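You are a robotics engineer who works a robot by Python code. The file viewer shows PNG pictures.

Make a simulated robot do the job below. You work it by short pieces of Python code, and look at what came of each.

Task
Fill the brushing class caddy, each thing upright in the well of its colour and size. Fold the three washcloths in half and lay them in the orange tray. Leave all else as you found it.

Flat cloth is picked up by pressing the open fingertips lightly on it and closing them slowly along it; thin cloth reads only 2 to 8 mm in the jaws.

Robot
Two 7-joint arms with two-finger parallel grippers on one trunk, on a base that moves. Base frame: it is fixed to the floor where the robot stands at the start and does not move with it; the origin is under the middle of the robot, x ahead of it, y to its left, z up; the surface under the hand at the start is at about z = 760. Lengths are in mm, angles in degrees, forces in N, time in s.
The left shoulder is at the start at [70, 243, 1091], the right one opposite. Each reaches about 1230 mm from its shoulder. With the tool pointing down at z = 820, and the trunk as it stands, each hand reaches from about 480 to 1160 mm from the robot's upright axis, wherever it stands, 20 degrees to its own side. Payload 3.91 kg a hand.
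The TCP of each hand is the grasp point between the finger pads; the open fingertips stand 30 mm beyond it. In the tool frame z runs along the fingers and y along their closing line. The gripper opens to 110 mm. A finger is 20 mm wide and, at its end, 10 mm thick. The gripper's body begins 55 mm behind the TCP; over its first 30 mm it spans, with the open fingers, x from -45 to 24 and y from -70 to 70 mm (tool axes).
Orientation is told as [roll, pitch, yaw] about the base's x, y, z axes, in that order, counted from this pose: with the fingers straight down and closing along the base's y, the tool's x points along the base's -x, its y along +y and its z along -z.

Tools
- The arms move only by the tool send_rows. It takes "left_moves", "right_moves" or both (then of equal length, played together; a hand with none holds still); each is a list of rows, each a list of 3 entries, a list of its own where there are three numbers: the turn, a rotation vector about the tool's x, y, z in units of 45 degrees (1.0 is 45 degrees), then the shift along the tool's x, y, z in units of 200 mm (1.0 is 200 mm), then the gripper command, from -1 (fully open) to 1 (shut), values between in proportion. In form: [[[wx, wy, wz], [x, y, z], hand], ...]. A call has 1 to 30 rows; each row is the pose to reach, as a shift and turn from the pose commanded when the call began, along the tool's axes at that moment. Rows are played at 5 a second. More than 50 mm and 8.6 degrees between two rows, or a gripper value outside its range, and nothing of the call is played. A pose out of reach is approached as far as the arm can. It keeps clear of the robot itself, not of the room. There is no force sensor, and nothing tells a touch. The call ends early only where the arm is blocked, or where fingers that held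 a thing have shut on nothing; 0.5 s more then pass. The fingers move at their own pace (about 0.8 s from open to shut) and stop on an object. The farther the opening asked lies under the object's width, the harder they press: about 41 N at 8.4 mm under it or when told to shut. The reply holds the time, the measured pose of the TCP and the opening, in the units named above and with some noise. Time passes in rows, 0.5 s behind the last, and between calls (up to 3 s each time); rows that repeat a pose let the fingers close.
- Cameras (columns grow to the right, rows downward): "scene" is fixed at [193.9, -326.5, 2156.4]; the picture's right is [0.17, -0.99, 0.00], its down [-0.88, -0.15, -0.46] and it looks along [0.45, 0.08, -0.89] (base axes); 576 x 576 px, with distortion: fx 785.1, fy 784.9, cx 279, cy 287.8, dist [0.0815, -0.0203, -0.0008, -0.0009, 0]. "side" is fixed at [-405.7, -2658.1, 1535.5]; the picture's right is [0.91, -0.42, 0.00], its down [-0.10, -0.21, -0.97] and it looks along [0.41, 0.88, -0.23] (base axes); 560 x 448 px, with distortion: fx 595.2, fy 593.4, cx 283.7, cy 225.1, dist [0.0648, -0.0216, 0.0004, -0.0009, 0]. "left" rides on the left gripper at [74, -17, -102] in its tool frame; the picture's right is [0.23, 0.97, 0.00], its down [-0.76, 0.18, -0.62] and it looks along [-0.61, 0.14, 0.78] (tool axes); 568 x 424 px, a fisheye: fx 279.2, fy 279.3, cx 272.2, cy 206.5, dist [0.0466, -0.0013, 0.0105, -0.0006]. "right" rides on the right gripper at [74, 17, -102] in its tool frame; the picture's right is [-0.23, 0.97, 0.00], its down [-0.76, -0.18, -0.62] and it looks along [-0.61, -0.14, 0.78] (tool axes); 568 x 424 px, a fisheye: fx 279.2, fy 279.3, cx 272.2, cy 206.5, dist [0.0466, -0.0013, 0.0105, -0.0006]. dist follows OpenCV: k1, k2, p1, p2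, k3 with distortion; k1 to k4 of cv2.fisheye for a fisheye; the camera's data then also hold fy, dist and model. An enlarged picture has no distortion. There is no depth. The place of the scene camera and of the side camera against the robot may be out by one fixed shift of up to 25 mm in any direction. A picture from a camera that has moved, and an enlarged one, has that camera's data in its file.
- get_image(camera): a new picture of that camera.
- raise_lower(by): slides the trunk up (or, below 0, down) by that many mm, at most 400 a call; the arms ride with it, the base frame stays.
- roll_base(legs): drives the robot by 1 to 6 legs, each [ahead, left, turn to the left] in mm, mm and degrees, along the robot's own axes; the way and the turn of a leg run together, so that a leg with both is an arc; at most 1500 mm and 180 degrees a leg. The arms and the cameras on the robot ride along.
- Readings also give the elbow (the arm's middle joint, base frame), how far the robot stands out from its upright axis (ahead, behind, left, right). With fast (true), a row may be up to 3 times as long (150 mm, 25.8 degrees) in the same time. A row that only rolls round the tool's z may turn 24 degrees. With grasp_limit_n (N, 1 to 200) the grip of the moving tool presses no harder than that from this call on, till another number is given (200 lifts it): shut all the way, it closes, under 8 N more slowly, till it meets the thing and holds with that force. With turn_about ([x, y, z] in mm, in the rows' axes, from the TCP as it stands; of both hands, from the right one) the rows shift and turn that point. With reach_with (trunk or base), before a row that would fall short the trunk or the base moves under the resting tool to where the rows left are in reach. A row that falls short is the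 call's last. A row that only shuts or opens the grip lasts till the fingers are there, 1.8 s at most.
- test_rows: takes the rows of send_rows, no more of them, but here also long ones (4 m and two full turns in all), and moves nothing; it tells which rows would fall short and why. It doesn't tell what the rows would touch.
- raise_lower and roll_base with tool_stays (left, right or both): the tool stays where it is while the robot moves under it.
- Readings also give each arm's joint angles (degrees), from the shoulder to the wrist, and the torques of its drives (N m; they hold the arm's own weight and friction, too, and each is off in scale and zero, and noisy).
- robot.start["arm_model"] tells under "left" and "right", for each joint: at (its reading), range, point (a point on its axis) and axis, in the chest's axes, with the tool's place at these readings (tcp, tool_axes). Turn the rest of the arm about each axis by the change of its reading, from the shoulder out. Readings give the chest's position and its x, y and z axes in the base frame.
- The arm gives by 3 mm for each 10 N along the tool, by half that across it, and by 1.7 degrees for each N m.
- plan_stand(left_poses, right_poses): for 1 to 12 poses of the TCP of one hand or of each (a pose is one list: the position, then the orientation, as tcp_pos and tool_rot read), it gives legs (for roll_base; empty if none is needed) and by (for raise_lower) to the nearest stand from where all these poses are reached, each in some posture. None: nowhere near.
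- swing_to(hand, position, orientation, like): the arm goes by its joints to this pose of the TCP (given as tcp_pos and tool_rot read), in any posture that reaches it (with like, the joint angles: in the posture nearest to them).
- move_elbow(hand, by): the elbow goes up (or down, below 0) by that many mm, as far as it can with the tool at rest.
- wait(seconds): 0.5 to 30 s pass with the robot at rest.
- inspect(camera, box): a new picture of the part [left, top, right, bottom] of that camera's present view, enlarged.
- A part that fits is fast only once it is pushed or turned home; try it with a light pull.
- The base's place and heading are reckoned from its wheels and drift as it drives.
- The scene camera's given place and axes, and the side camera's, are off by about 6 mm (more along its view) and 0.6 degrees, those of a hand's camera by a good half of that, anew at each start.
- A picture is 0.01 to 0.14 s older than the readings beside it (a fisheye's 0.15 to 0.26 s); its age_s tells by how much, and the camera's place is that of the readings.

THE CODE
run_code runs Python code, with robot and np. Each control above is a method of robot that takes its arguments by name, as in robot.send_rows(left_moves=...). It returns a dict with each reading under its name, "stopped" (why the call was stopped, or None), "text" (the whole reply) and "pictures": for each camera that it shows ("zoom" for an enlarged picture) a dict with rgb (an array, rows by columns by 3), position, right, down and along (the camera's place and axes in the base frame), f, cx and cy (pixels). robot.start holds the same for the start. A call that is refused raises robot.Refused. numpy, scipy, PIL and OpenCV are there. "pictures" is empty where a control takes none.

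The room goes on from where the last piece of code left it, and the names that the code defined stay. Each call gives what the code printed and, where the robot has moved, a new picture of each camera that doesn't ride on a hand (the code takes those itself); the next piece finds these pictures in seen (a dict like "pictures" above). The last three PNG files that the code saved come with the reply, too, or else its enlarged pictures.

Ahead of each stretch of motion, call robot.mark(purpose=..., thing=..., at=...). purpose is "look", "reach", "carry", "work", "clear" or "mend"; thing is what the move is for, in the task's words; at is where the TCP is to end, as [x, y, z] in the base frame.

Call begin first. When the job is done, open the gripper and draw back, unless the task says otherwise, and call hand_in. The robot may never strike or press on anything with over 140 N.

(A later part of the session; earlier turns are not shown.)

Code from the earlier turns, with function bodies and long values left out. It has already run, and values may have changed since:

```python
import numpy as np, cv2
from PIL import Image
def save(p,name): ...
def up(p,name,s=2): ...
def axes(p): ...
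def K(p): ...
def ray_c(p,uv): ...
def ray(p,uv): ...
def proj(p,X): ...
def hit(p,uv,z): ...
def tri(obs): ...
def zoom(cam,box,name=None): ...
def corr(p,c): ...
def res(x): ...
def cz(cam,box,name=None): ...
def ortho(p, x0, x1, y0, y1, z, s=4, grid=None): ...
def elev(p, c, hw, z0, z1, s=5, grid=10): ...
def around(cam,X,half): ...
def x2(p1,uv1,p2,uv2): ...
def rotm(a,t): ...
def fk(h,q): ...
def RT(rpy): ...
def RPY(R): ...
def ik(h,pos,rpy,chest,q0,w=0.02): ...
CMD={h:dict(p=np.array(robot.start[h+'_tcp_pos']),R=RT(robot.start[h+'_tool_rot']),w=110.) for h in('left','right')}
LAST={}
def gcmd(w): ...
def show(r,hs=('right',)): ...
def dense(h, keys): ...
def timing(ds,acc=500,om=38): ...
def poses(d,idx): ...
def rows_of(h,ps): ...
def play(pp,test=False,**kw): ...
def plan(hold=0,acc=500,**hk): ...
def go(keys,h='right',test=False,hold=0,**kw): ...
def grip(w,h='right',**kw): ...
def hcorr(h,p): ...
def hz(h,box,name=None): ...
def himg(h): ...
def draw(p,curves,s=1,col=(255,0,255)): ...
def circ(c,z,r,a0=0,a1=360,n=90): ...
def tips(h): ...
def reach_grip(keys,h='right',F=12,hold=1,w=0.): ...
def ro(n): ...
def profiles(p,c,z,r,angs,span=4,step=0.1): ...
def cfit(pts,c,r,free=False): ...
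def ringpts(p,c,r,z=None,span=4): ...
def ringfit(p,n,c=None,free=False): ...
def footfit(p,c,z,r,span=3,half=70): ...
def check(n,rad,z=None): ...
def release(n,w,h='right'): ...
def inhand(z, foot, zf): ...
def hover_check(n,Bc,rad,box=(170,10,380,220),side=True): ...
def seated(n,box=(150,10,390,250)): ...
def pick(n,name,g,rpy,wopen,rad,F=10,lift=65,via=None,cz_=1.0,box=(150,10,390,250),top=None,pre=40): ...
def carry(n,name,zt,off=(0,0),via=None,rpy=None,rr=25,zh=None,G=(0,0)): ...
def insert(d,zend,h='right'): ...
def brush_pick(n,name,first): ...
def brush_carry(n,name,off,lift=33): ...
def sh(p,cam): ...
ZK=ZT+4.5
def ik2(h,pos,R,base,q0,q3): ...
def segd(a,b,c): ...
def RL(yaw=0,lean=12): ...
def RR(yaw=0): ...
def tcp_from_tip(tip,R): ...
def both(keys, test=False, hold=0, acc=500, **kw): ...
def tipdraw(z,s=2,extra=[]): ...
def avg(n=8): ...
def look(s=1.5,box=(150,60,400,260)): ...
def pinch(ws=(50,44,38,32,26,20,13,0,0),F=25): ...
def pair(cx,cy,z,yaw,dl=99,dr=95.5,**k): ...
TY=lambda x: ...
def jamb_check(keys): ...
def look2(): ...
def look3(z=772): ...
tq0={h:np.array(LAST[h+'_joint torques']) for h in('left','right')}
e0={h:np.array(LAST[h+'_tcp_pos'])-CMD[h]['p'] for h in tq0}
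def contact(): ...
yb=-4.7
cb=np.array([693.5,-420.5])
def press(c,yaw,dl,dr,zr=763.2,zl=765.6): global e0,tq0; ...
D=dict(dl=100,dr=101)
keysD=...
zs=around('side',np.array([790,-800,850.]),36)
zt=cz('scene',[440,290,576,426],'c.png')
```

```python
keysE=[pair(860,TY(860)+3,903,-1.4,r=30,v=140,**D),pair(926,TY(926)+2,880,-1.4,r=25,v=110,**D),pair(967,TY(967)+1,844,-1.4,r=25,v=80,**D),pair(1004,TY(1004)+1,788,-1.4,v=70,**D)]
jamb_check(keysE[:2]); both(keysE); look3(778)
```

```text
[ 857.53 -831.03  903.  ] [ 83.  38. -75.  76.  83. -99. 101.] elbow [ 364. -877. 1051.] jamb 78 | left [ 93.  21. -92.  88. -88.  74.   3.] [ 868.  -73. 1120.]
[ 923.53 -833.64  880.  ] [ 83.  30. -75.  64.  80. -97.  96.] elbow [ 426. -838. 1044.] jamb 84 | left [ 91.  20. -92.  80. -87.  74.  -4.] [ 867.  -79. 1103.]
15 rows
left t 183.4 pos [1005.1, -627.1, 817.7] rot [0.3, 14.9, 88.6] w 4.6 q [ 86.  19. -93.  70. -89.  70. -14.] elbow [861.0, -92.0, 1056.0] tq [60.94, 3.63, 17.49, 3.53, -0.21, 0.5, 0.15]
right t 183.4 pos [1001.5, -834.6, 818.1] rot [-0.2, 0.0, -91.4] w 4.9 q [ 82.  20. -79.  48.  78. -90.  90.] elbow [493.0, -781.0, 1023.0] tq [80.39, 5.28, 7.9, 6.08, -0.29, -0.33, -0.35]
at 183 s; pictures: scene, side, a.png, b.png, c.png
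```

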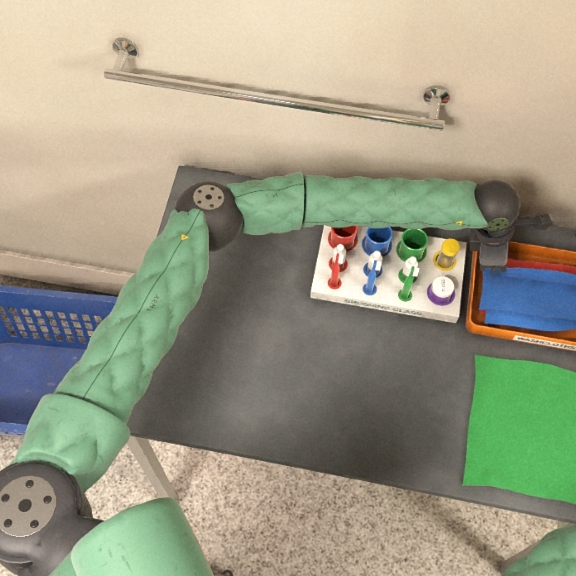

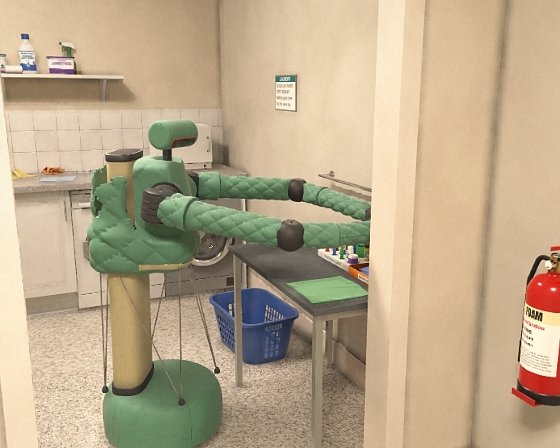

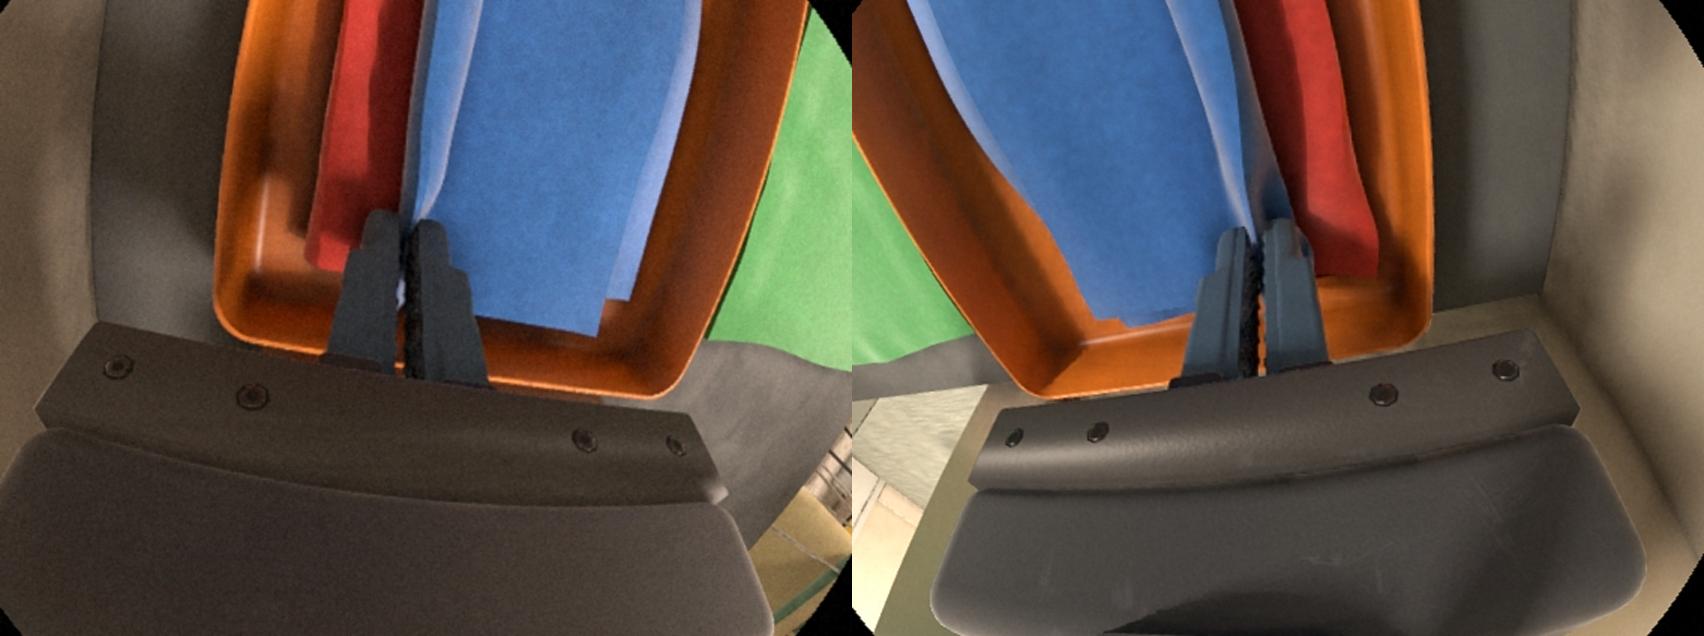

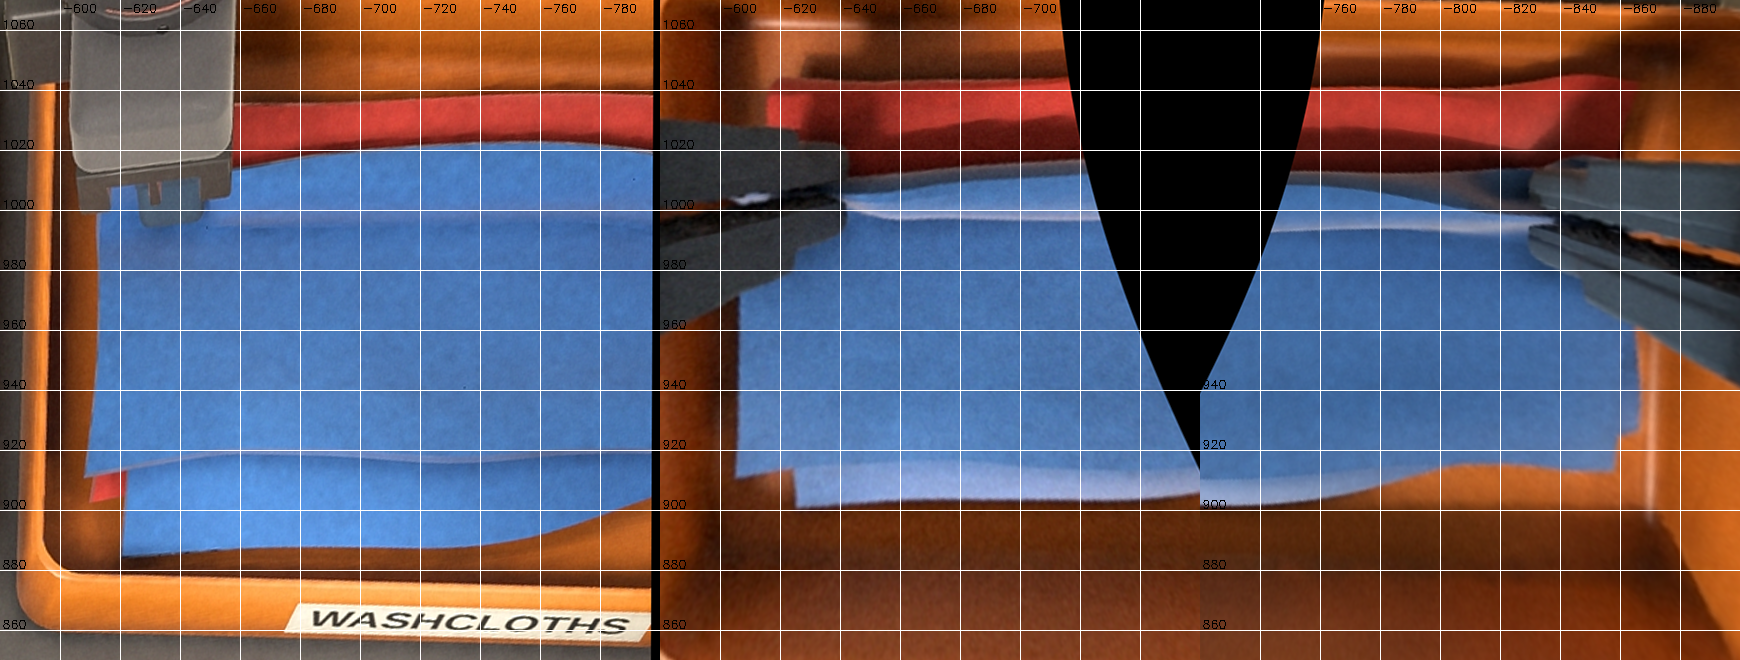

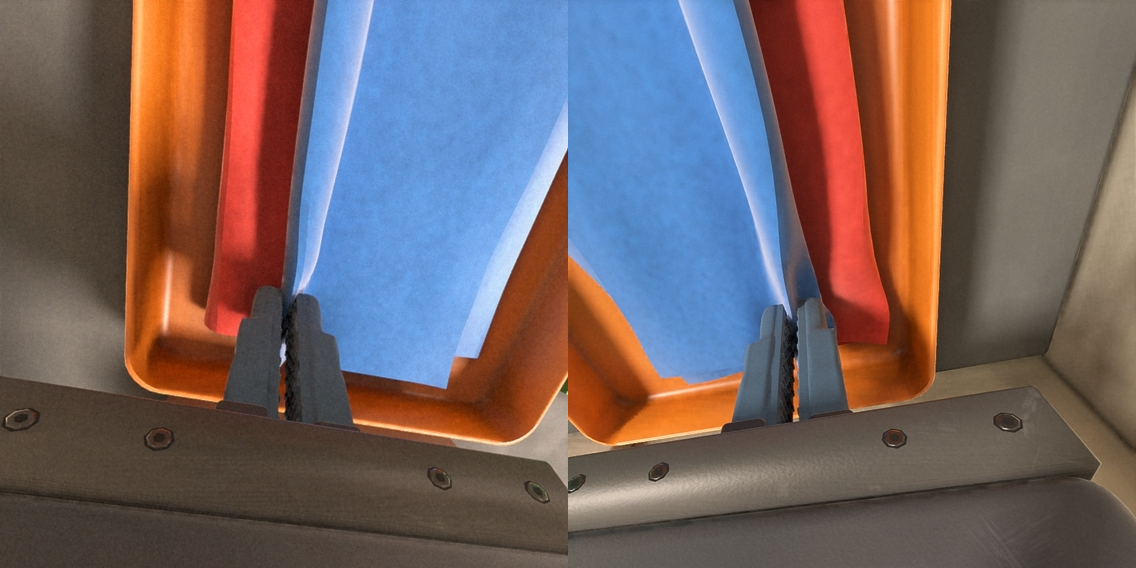

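```python
robot.mark(purpose='work',thing='blue washcloth',at=[1001,-836,816])
k=pair(1004,TY(1004)+1,786,-1.4,v=25,**D); k['L'][0]-=9; k['R'][0]-=1
both([k])
zt=cz('scene',[450,215,576,355]); oA=ortho(zt,850,1070,-800,-580,775,3,grid=20)
robot.mark(purpose='clear',thing='blue washcloth',at=[1001,-836,816])
play({h:[(CMD[h]['p'],CMD[h]['R'],26.)] for h in('left','right')})
look3(775); Image.fromarray(np.hstack([oA,np.array(Image.open('b.png'))])).save('b.png')
```

```text
2 rows
left t 184.3 pos [997.4, -627.3, 817.1] rot [0.2, 14.8, 88.6] w 4.6 q [ 87.  19. -94.  71. -88.  69. -13.] elbow [862.0, -90.0, 1064.0] tq [57.88, 4.68, 16.04, 3.13, -0.36, 0.41, 0.05]
right t 184.3 pos [1001.0, -835.5, 817.0] rot [-0.2, 0.0, -91.4] w 4.9 q [ 82.  20. -80.  48.  79. -90.  90.] elbow [492.0, -782.0, 1025.0] tq [78.64, 4.27, 7.51, 5.54, -0.06, -0.07, -0.43]
1 rows
left t 185.3 pos [997.2, -627.1, 815.4] rot [0.2, 14.8, 88.6] w 25.5 q [ 87.  19. -94.  71. -88.  69. -13.] elbow [862.0, -90.0, 1063.0] tq [61.61, 2.76, 17.46, 4.17, -0.13, 0.32, 0.22]
right t 185.3 pos [1000.5, -835.5, 815.6] rot [-0.3, 0.1, -91.4] w 25.8 q [ 82.  20. -80.  48.  79. -90.  90.] elbow [492.0, -782.0, 1024.0] tq [83.7, 4.58, 8.16, 7.12, 0.11, -0.29, -0.47]
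at 185 s; pictures: scene, side, a.png, c.png
```

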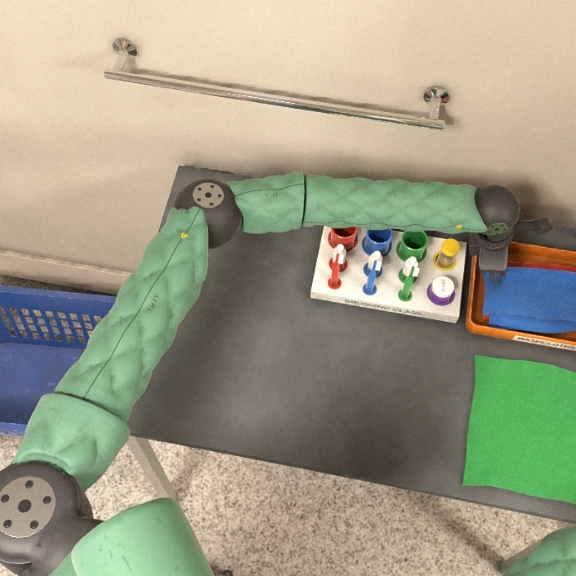

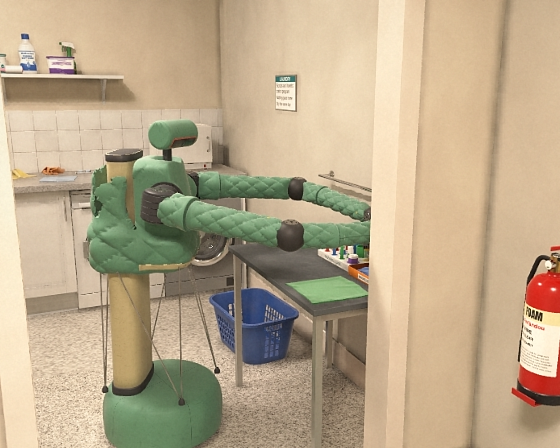

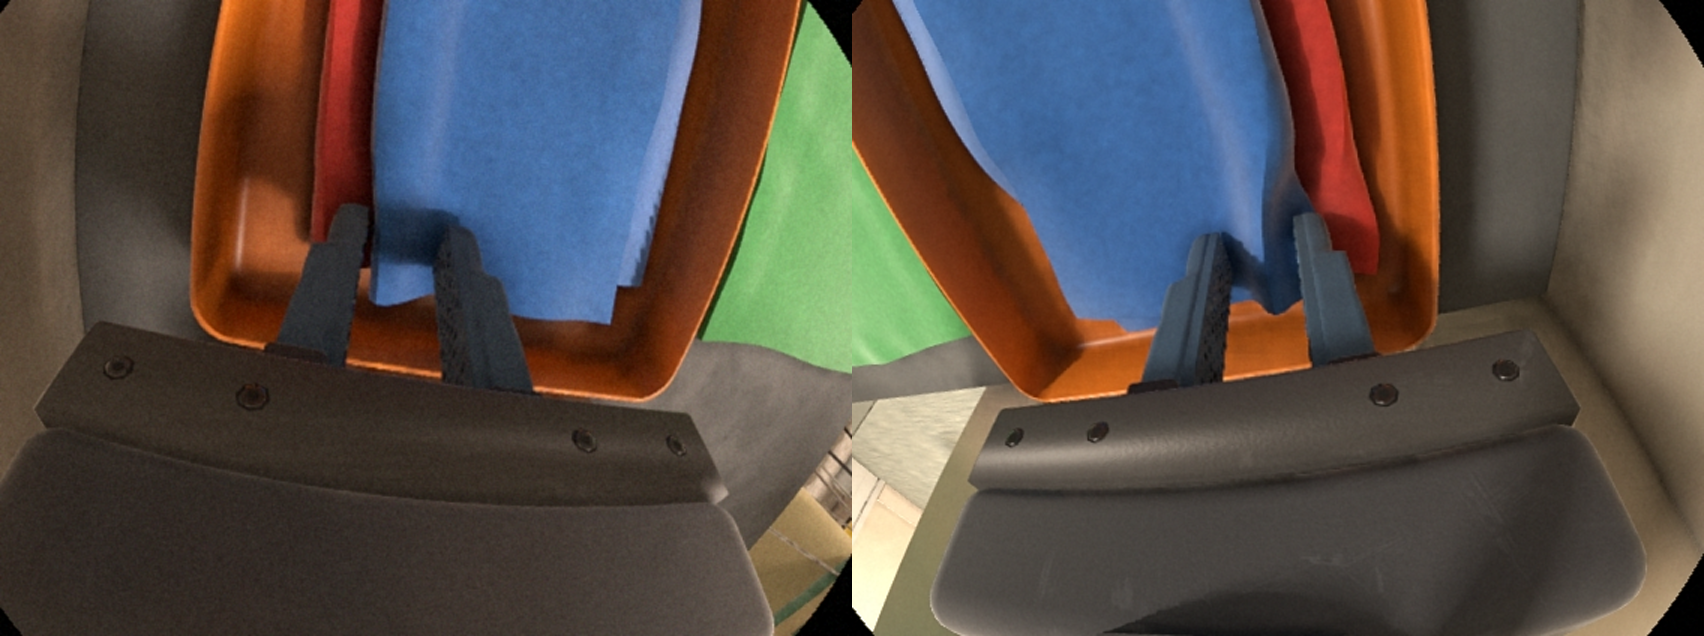

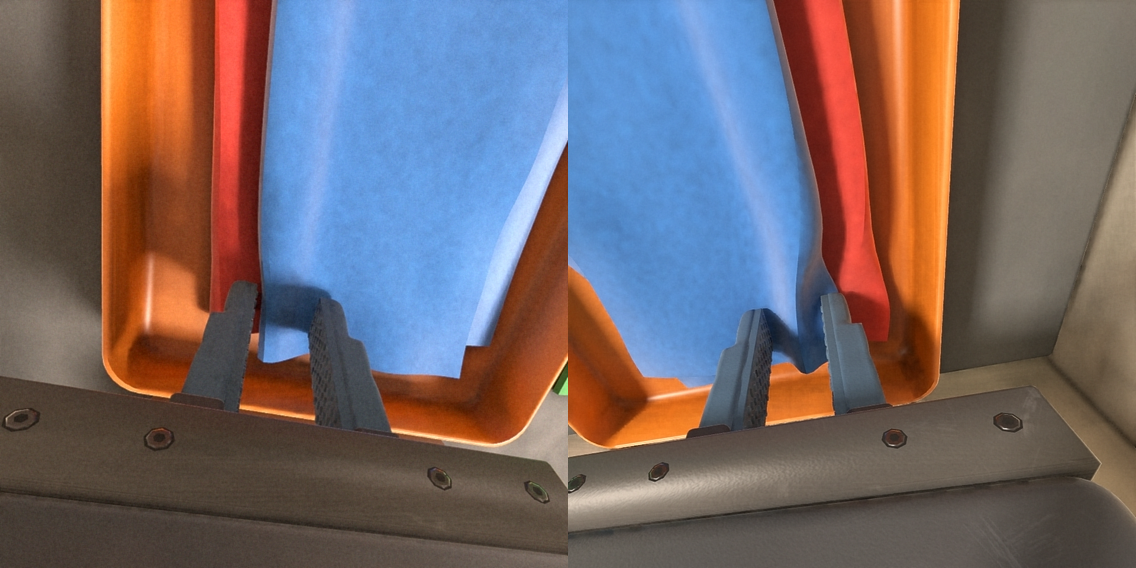

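View /workdir/runs/start0/b.png

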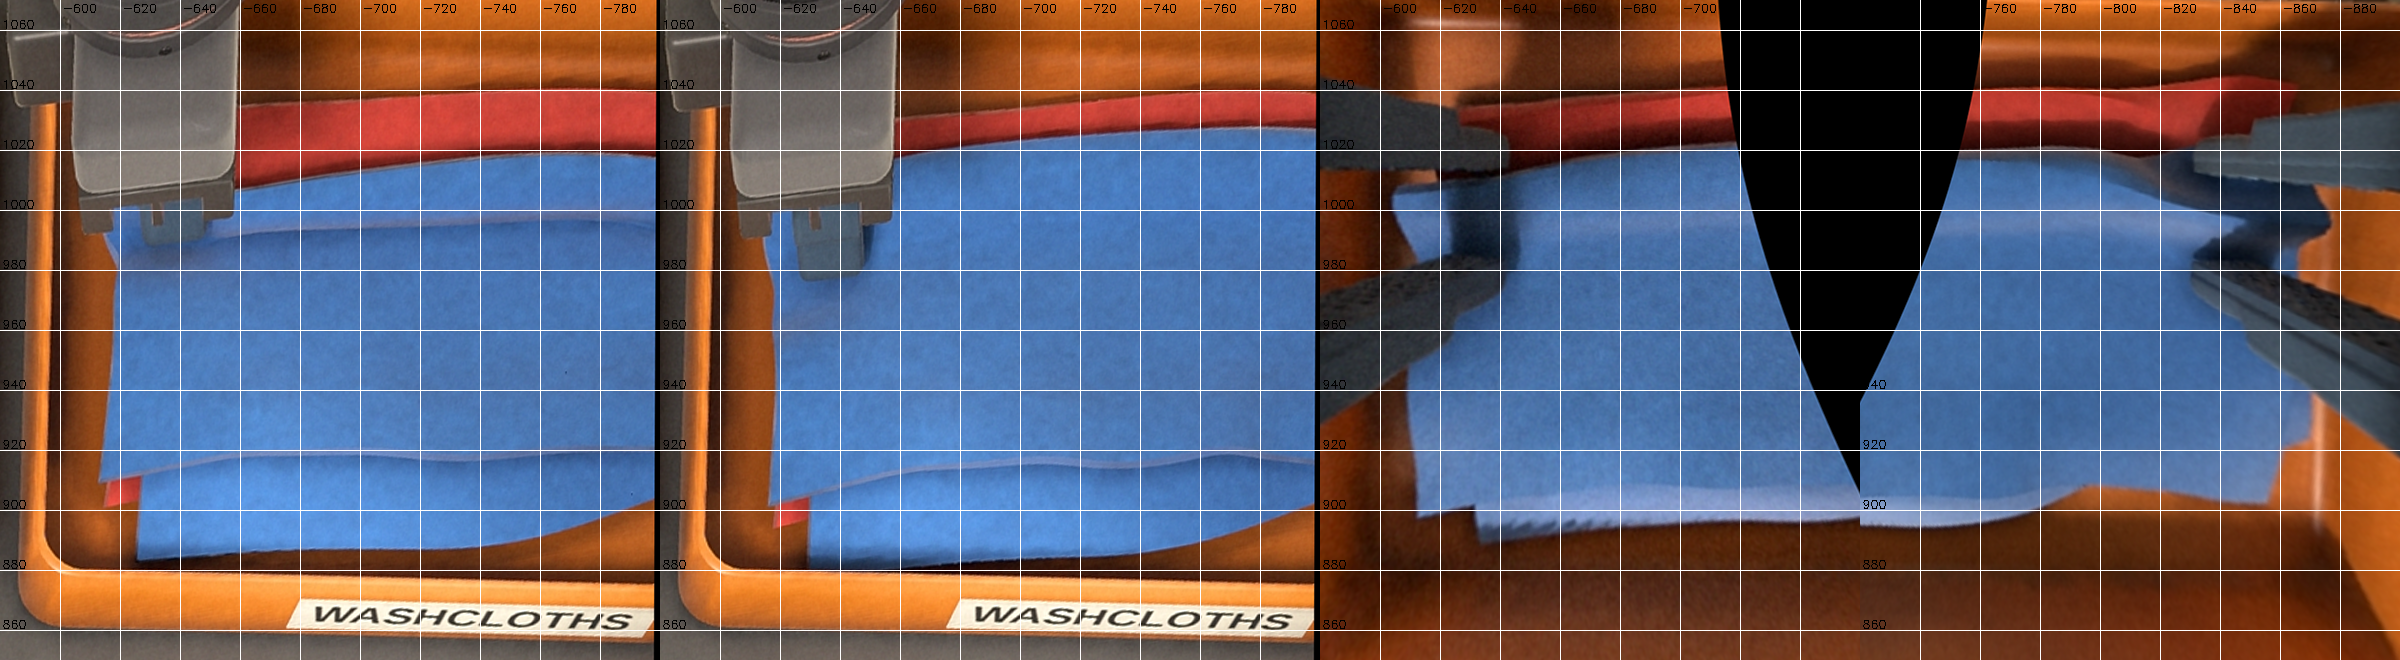

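```python
yg=-1.6; cg=np.array([693.3,-727.5]); G=dict(dl=99,dr=108)
robot.mark(purpose='reach',thing='green washcloth',at=[690,-835,794])
k0=pair(1004,TY(1004)+1,815,-1.4,v=70,w=26,**D); k0['L'][0]-=9; k0['R'][0]-=1
keysF=[k0,pair(1000,TY(1000)+2,850,-1.4,r=25,w=30,v=120,**D),pair(860,TY(860)+4,850,-1.4,r=30,w=42,**D),pair(cg[0],cg[1],835,yg,r=35,w=56,**G),pair(cg[0],cg[1],778,yg,v=120,w=56,**G)]
jamb_check(keysF[2:]); both(keysF,test=True); both(keysF)
il,ir=look2()
zt=cz('scene',[450,215,576,355],'b.png'); zr=hz('right',[400,20,568,220],'c.png')
```

```text
[ 857.53 -830.03  850.  ] [ 82.  38. -80.  77.  83. -94. 101.] elbow [ 360. -879. 1039.] jamb 79 | left [ 90.  21. -94.  88. -90.  71.   4.] [ 869.  -73. 1095.]
[ 690.28 -835.46  835.  ] [ 79.  56. -80. 100.  84. -92. 107.] elbow [ 200. -932. 1038.] jamb 106 | left [ 89.  18. -94. 104. -97.  72.  23.] [ 863. -100. 1084.]
[ 690.28 -835.46  778.  ] [ 74.  56. -80.  99.  81. -89. 107.] elbow [ 199. -929. 1011.] jamb 106 | left [  84.   18.  -94.  103. -103.   72.   23.] [ 860. -100. 1034.]
camera centres apart, least 74.77975894995299
14 rows; every row is in reach
14 rows
left t 188.5 pos [695.5, -619.5, 807.7] rot [0.1, 15.2, 88.3] w 55.1 q [  88.   19.  -98.  105. -101.   68.   24.] elbow [861.0, -97.0, 1069.0] tq [52.69, 3.08, 19.86, 5.46, -0.13, 0.09, 0.05]
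right t 188.5 pos [689.9, -835.7, 808.1] rot [-0.1, 0.2, -91.3] w 54.7 q [ 74.  56. -78. 101.  81. -90. 108.] elbow [193.0, -935.0, 1007.0] tq [55.51, 9.51, 12.88, 5.17, 0.17, -0.18, -0.45]
at 189 s; pictures: scene, side, a.png, b.png, c.png
```

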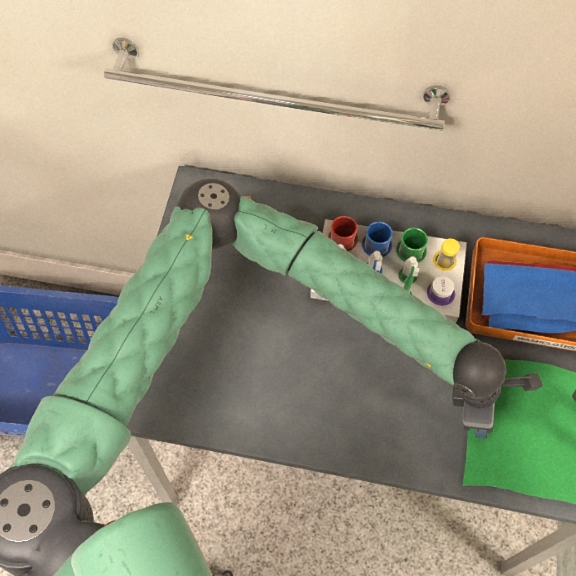

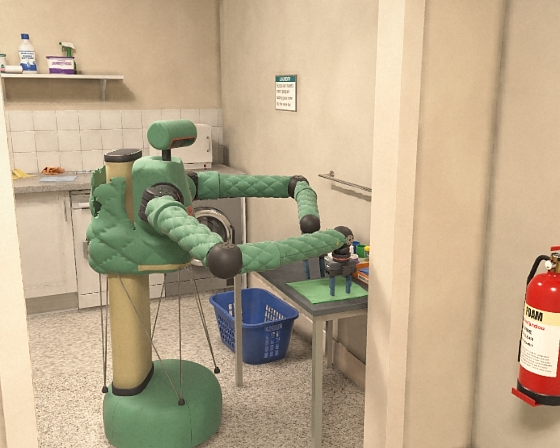

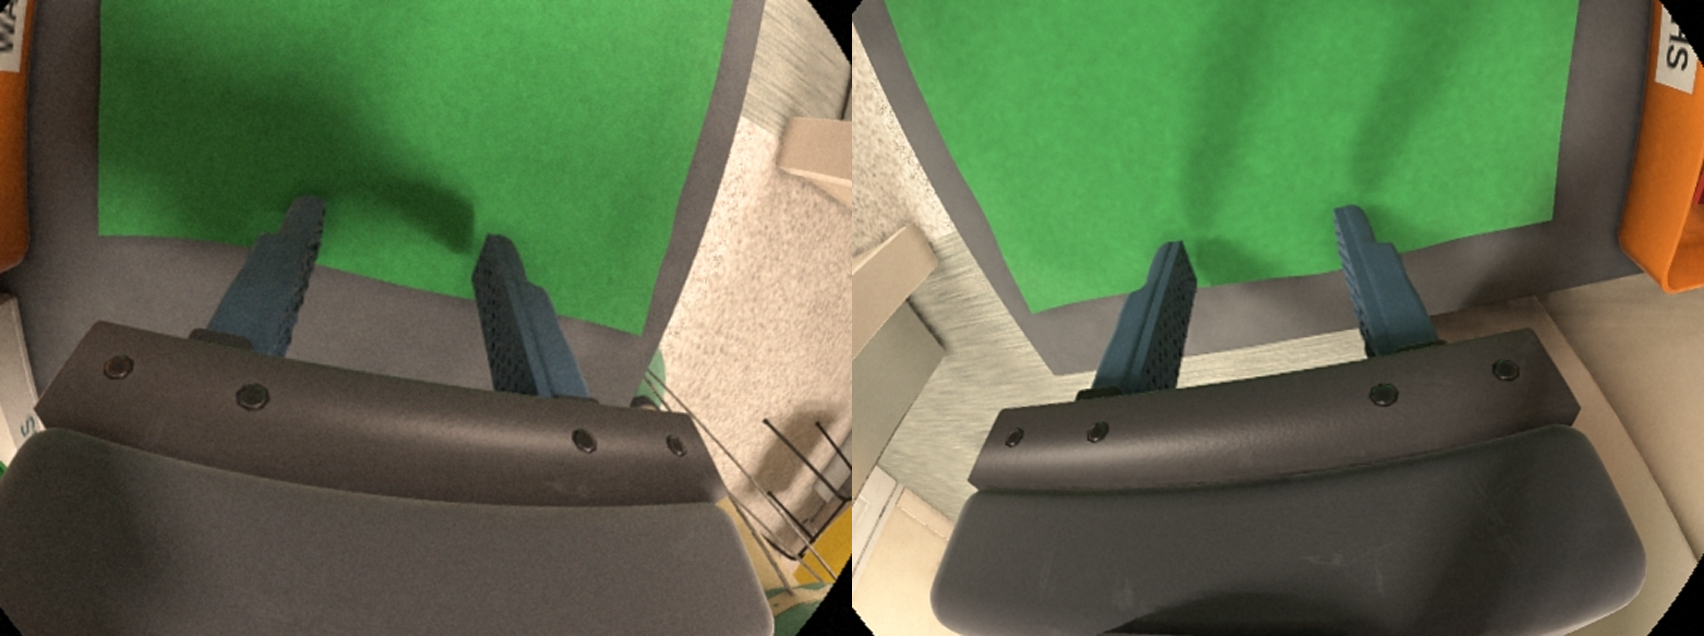

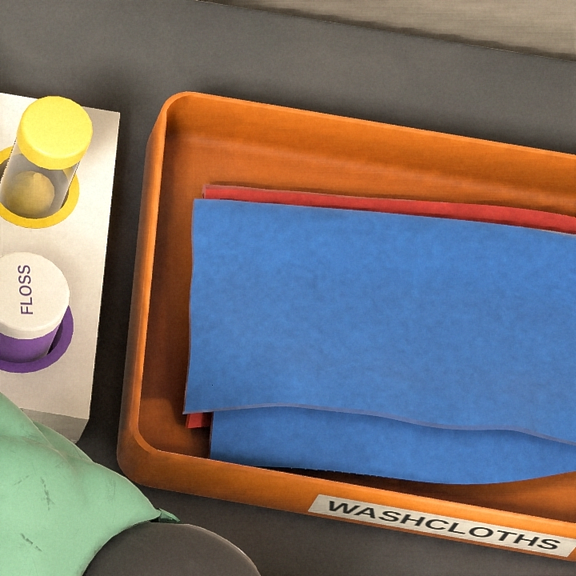

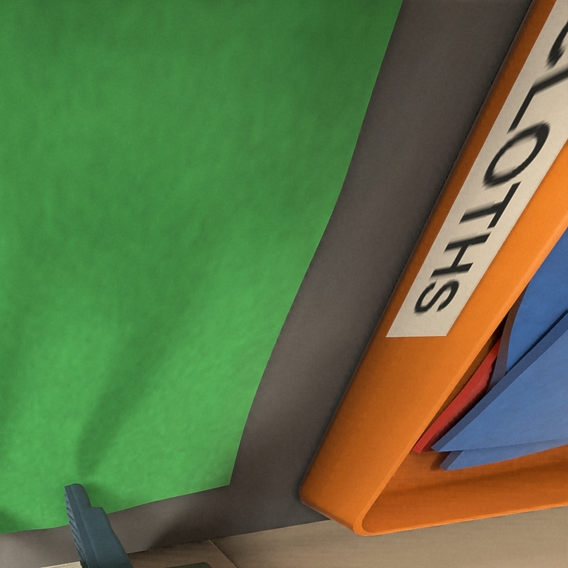

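```python
a=hit(il,[(641/1.5,335/1.5),(99/1.5,236/1.5)],ZK); b=hit(ir,[((1033-852)/1.5,313/1.5),((1552-852)/1.5,219/1.5)],ZK)
print(a,a.mean(0),b,b.mean(0),CMD['left']['p'],CMD['right']['p'])
press(cg,yg,99,108); look()
```

```text
[[ 574.69 -601.22  766.3 ]
 [ 827.99 -607.96  766.3 ]] [ 701.34 -604.59  766.3 ] [[ 569.   -847.66  766.3 ]
 [ 816.   -856.25  766.3 ]] [ 692.5  -851.95  766.3 ] [ 696.28 -620.78  807.98] [ 690.28 -835.46  808.  ]
3 rows
left t 189.4 pos [695.3, -619.5, 795.5] rot [0.1, 15.2, 88.3] w 55.1 q [  88.   19.  -98.  105. -102.   68.   24.] elbow [860.0, -98.0, 1062.0] tq [50.79, 1.09, 17.46, 5.35, -0.1, 0.18, 0.07]
right t 189.4 pos [690.2, -834.9, 794.4] rot [0.0, 0.3, -91.3] w 55.1 q [ 73.  56. -78. 101.  80. -90. 108.] elbow [193.0, -934.0, 1001.0] tq [52.4, 10.39, 10.87, 6.15, 0.36, -0.28, -0.4]
left meas-cmd [-0.98  1.28  0.92] was [-0.78  1.28 -0.28] dtq [-1.9  -1.99 -2.4  -0.11  0.03  0.09  0.02]
right meas-cmd [-0.08  0.56  1.2 ] was [-0.38 -0.24  0.1 ] dtq [-3.11  0.88 -2.01  0.98  0.19 -0.1   0.05]
at 189 s; pictures: scene, side, a.png
```

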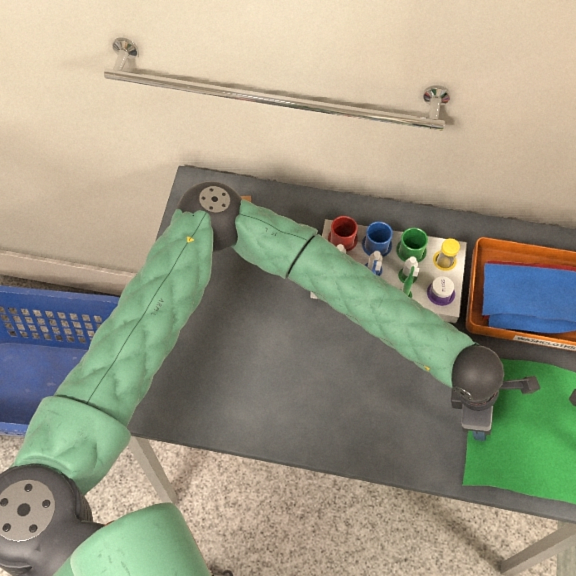

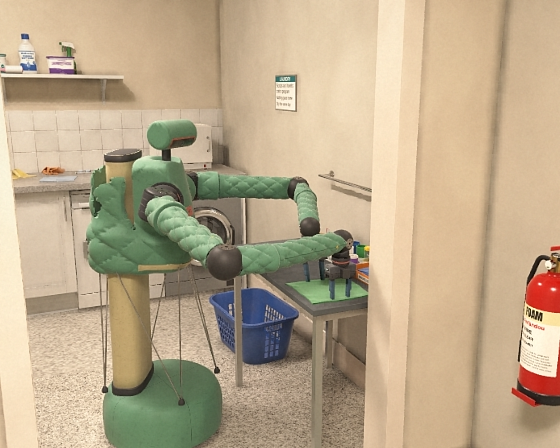

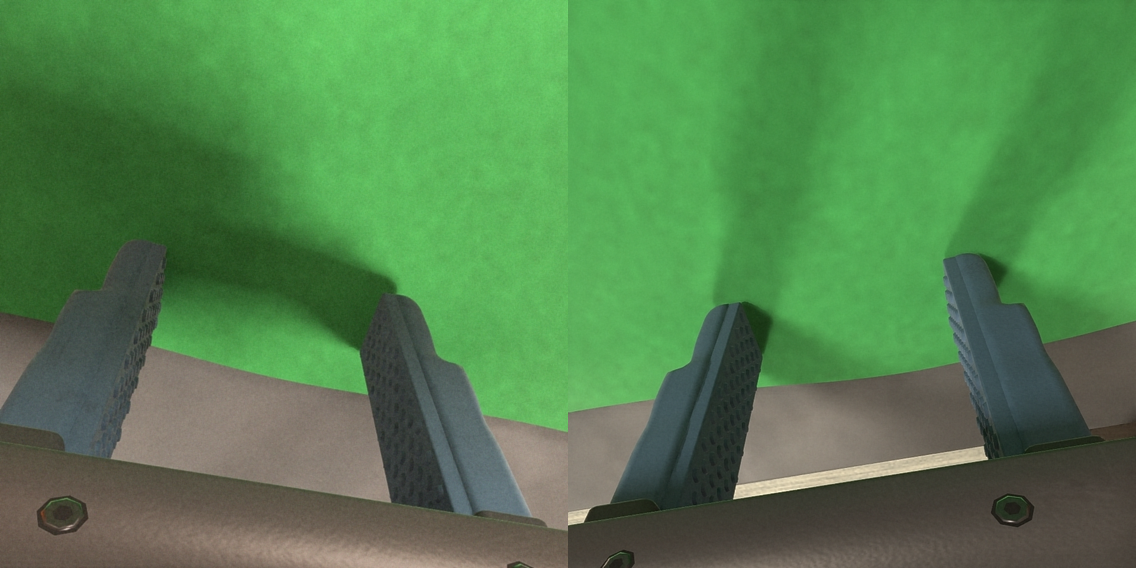

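```python
robot.mark(purpose='work',thing='green washcloth',at=[690,-835,935])
pinch(ws=(48,41,34,27,20,13,0)); il,ir=look2()
zs=around('side',np.array([690,-820,785.]),30); save(zs,'b.png')
```

```text
7 rows
left t 194.7 pos [694.8, -620.0, 795.6] rot [0.0, 14.8, 88.3] w 4.6 q [  88.   18.  -98.  105. -101.   68.   24.] elbow [860.0, -100.0, 1062.0] tq [51.46, 5.1, 17.96, 3.83, -0.52, 0.57, 0.11]
right t 194.7 pos [690.1, -835.0, 794.3] rot [0.1, 0.3, -91.5] w 4.6 q [ 73.  56. -78. 101.  80. -90. 108.] elbow [193.0, -933.0, 1000.0] tq [53.44, 10.68, 11.3, 6.58, 0.19, -0.57, -0.24]
at 195 s; pictures: scene, side, a.png, b.png
```

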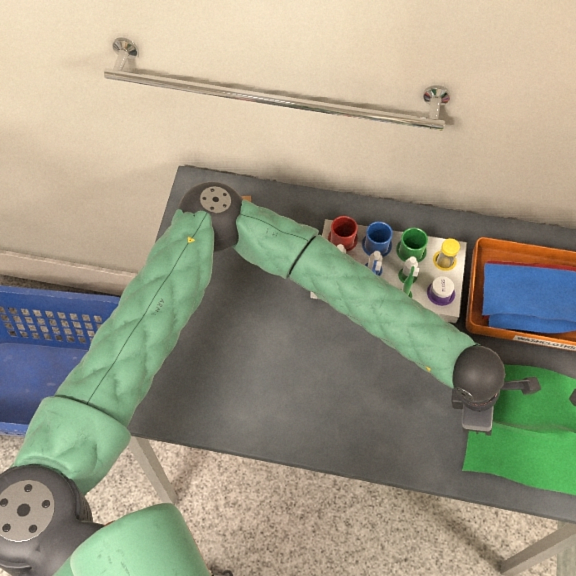

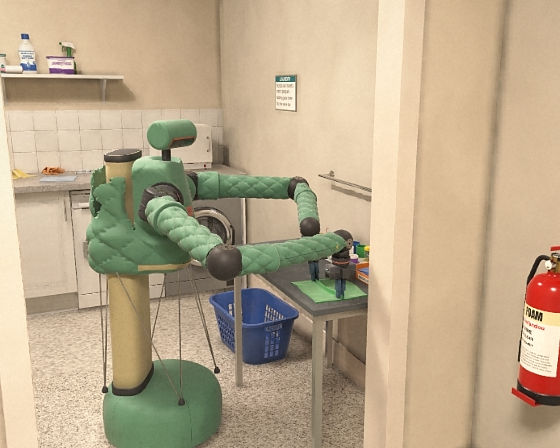

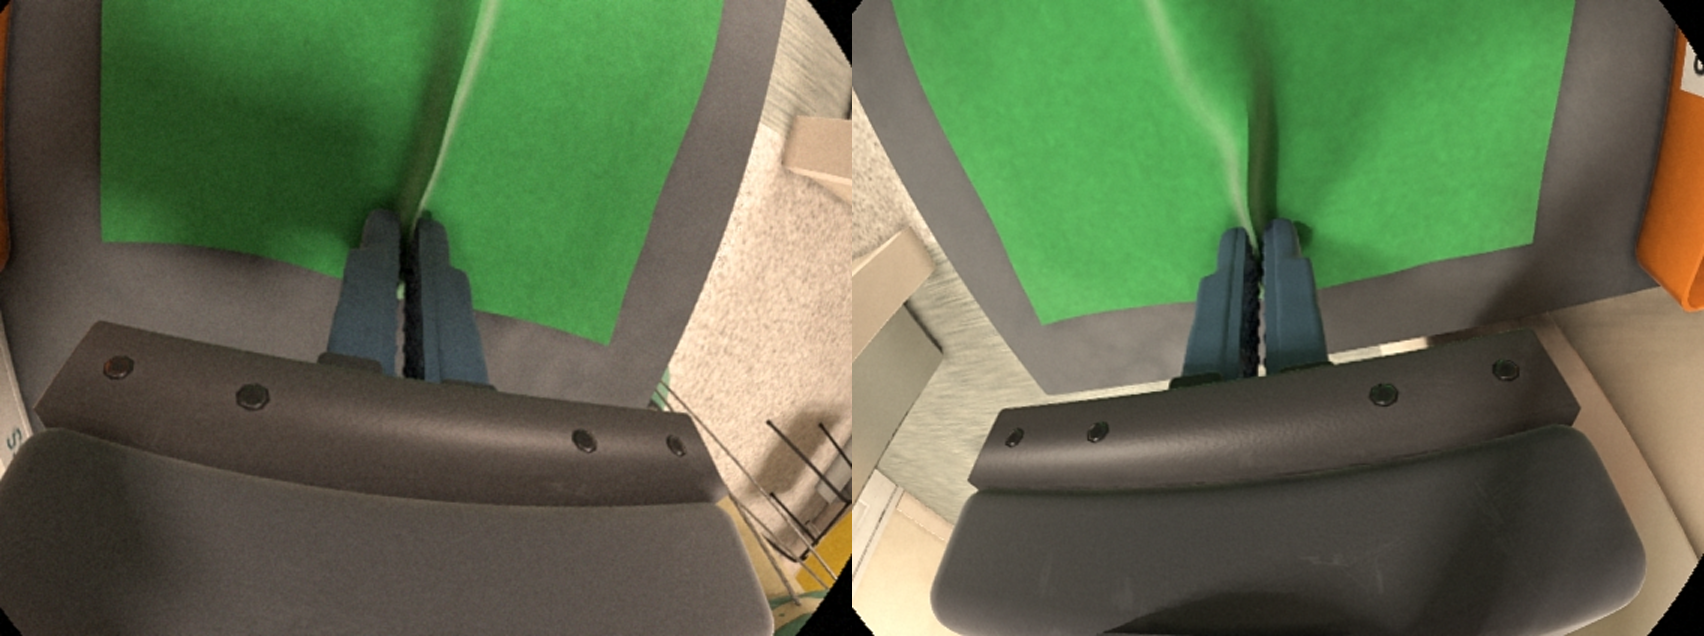

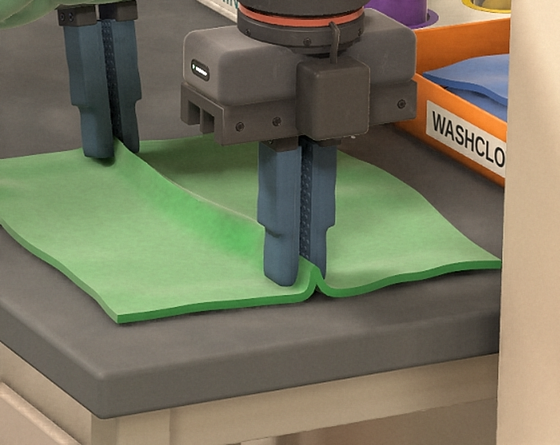

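```python
print(hit(il,[(610/1.5,345/1.5),(102/1.5,241/1.5)],ZK),hit(ir,[((1043-852)/1.5,324/1.5),((1533-852)/1.5,242/1.5)],ZK))
robot.mark(purpose='carry',thing='green washcloth',at=[1005,-840,826])
keysG=[pair(cg[0],cg[1],790,yg,v=60,**G),pair(cg[0],cg[1],906,yg,v=120,r=30,**G),pair(765,TY(765)+4,908,-1.4,v=110,**G)]
both(keysG,acc=350)
look2(); zs=around('side',np.array([765,-760,850.]),40); save(zs,'b.png')
zt=cz('scene',[440,290,576,426],'c.png')
```

```text
[[ 599.4  -599.34  766.3 ]
 [ 817.4  -610.52  766.3 ]] [[ 583.91 -845.26  766.3 ]
 [ 798.24 -856.4   766.3 ]]
12 rows
left t 197.7 pos [766.4, -619.2, 937.3] rot [-0.1, 14.8, 88.2] w 4.6 q [ 95.  21. -92. 100. -90.  74.  15.] elbow [864.0, -73.0, 1137.0] tq [54.84, 3.09, 19.19, 2.11, -0.16, 0.33, 0.03]
right t 197.7 pos [761.7, -834.4, 937.1] rot [-0.1, 0.2, -91.5] w 4.6 q [  82.   49.  -74.   93.   85. -100.  107.] elbow [268.0, -922.0, 1053.0] tq [64.54, 5.1, 12.1, 4.63, 0.25, -0.28, -0.42]
at 199 s; pictures: scene, side, a.png, b.png, c.png
```

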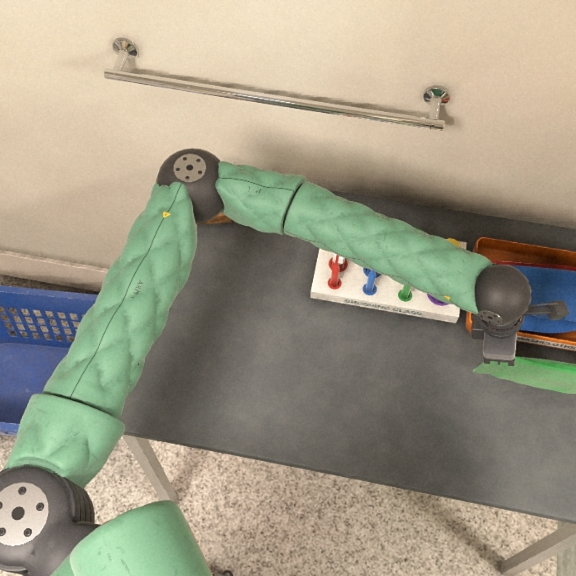

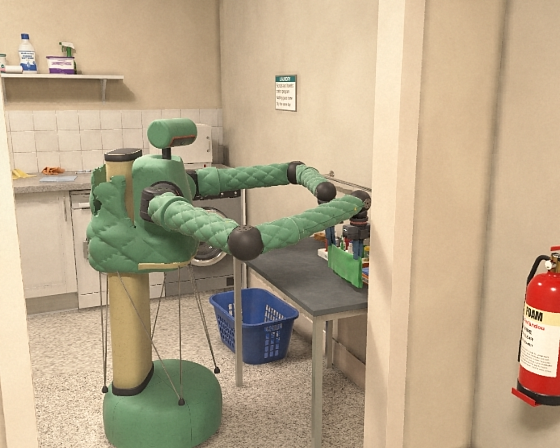

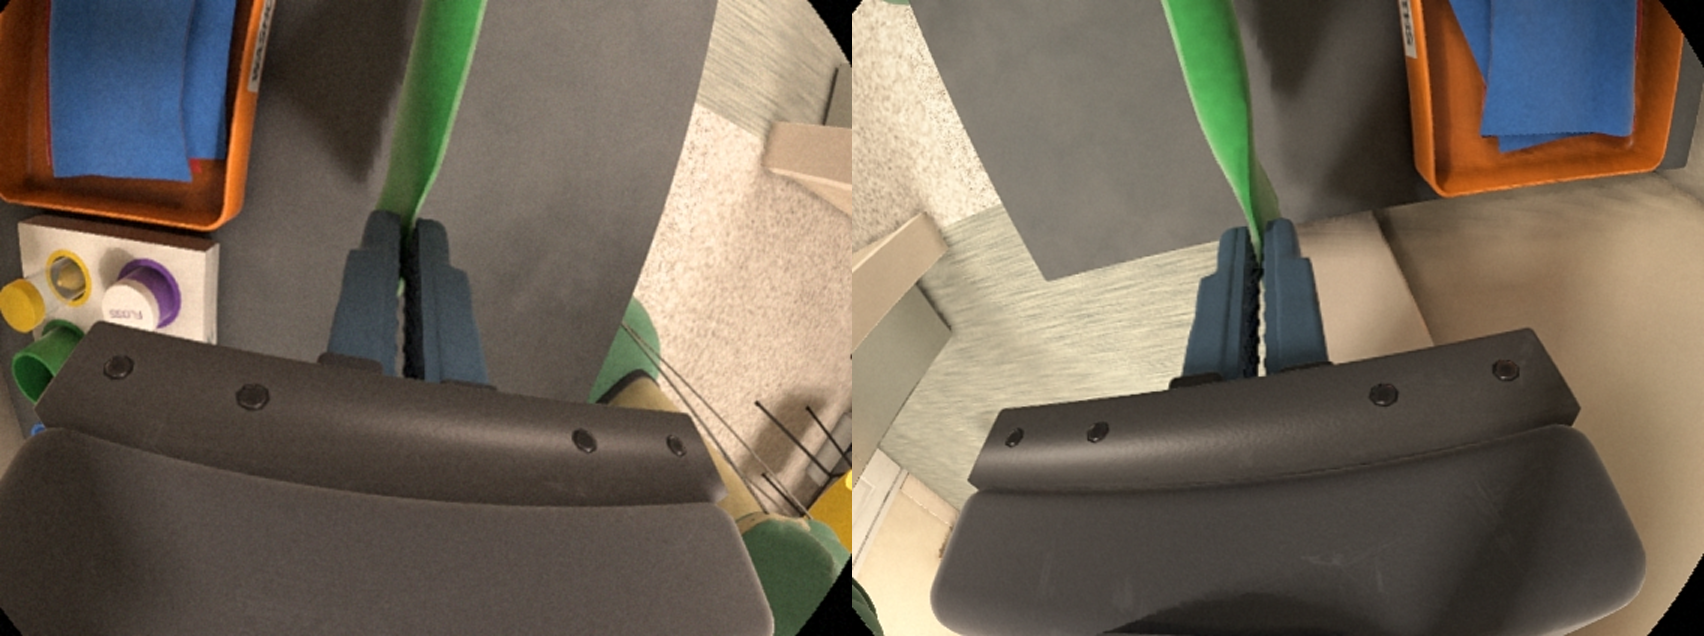

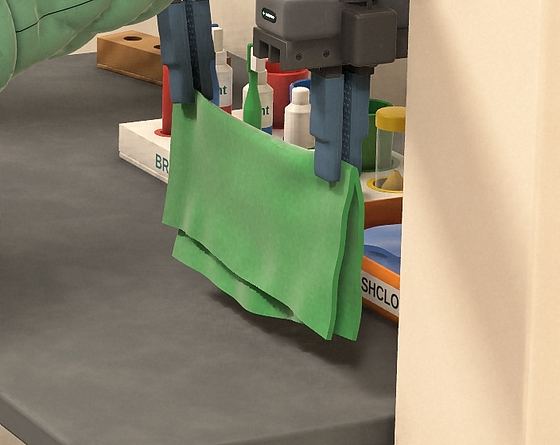

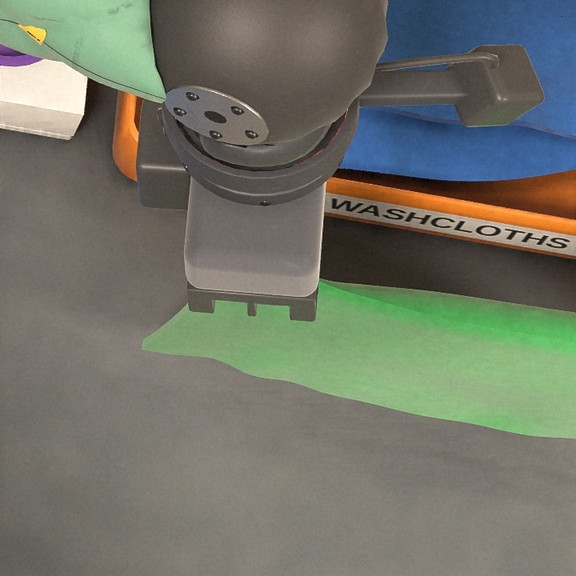

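```python
keysH=[pair(860,TY(860)+6,905,-1.4,r=30,v=140,**G),pair(926,TY(926)+4,884,-1.4,r=25,v=110,**G),pair(966,TY(966)+2,850,-1.4,r=25,v=80,**G),pair(1006,TY(1006)+1,798,-1.4,v=70,**G)]
jamb_check(keysH[:2]); both(keysH); look3(786)
```

```text
[ 857.36 -835.02  905.  ] [  82.   38.  -74.   76.   82. -100.  101.] elbow [ 365. -877. 1047.] jamb 75 | left [ 93.  21. -92.  88. -88.  74.   3.] [ 868.  -71. 1121.]
[ 923.36 -838.64  884.  ] [ 82.  30. -74.  63.  79. -98.  96.] elbow [ 427. -838. 1042.] jamb 81 | left [ 91.  20. -92.  80. -87.  74.  -4.] [ 867.  -78. 1105.]
16 rows
left t 204.7 pos [1007.7, -628.0, 827.8] rot [0.0, 14.9, 88.2] w 4.6 q [ 86.  19. -92.  70. -89.  71. -14.] elbow [861.0, -92.0, 1062.0] tq [61.03, 3.7, 17.59, 4.15, -0.34, 0.18, -0.04]
right t 204.7 pos [1003.4, -842.7, 827.7] rot [-0.2, 0.2, -91.5] w 4.6 q [ 82.  20. -78.  46.  78. -91.  89.] elbow [495.0, -778.0, 1029.0] tq [82.79, 4.03, 8.08, 6.6, -0.13, -0.06, -0.41]
at 205 s; pictures: scene, side, a.png, b.png, c.png
```

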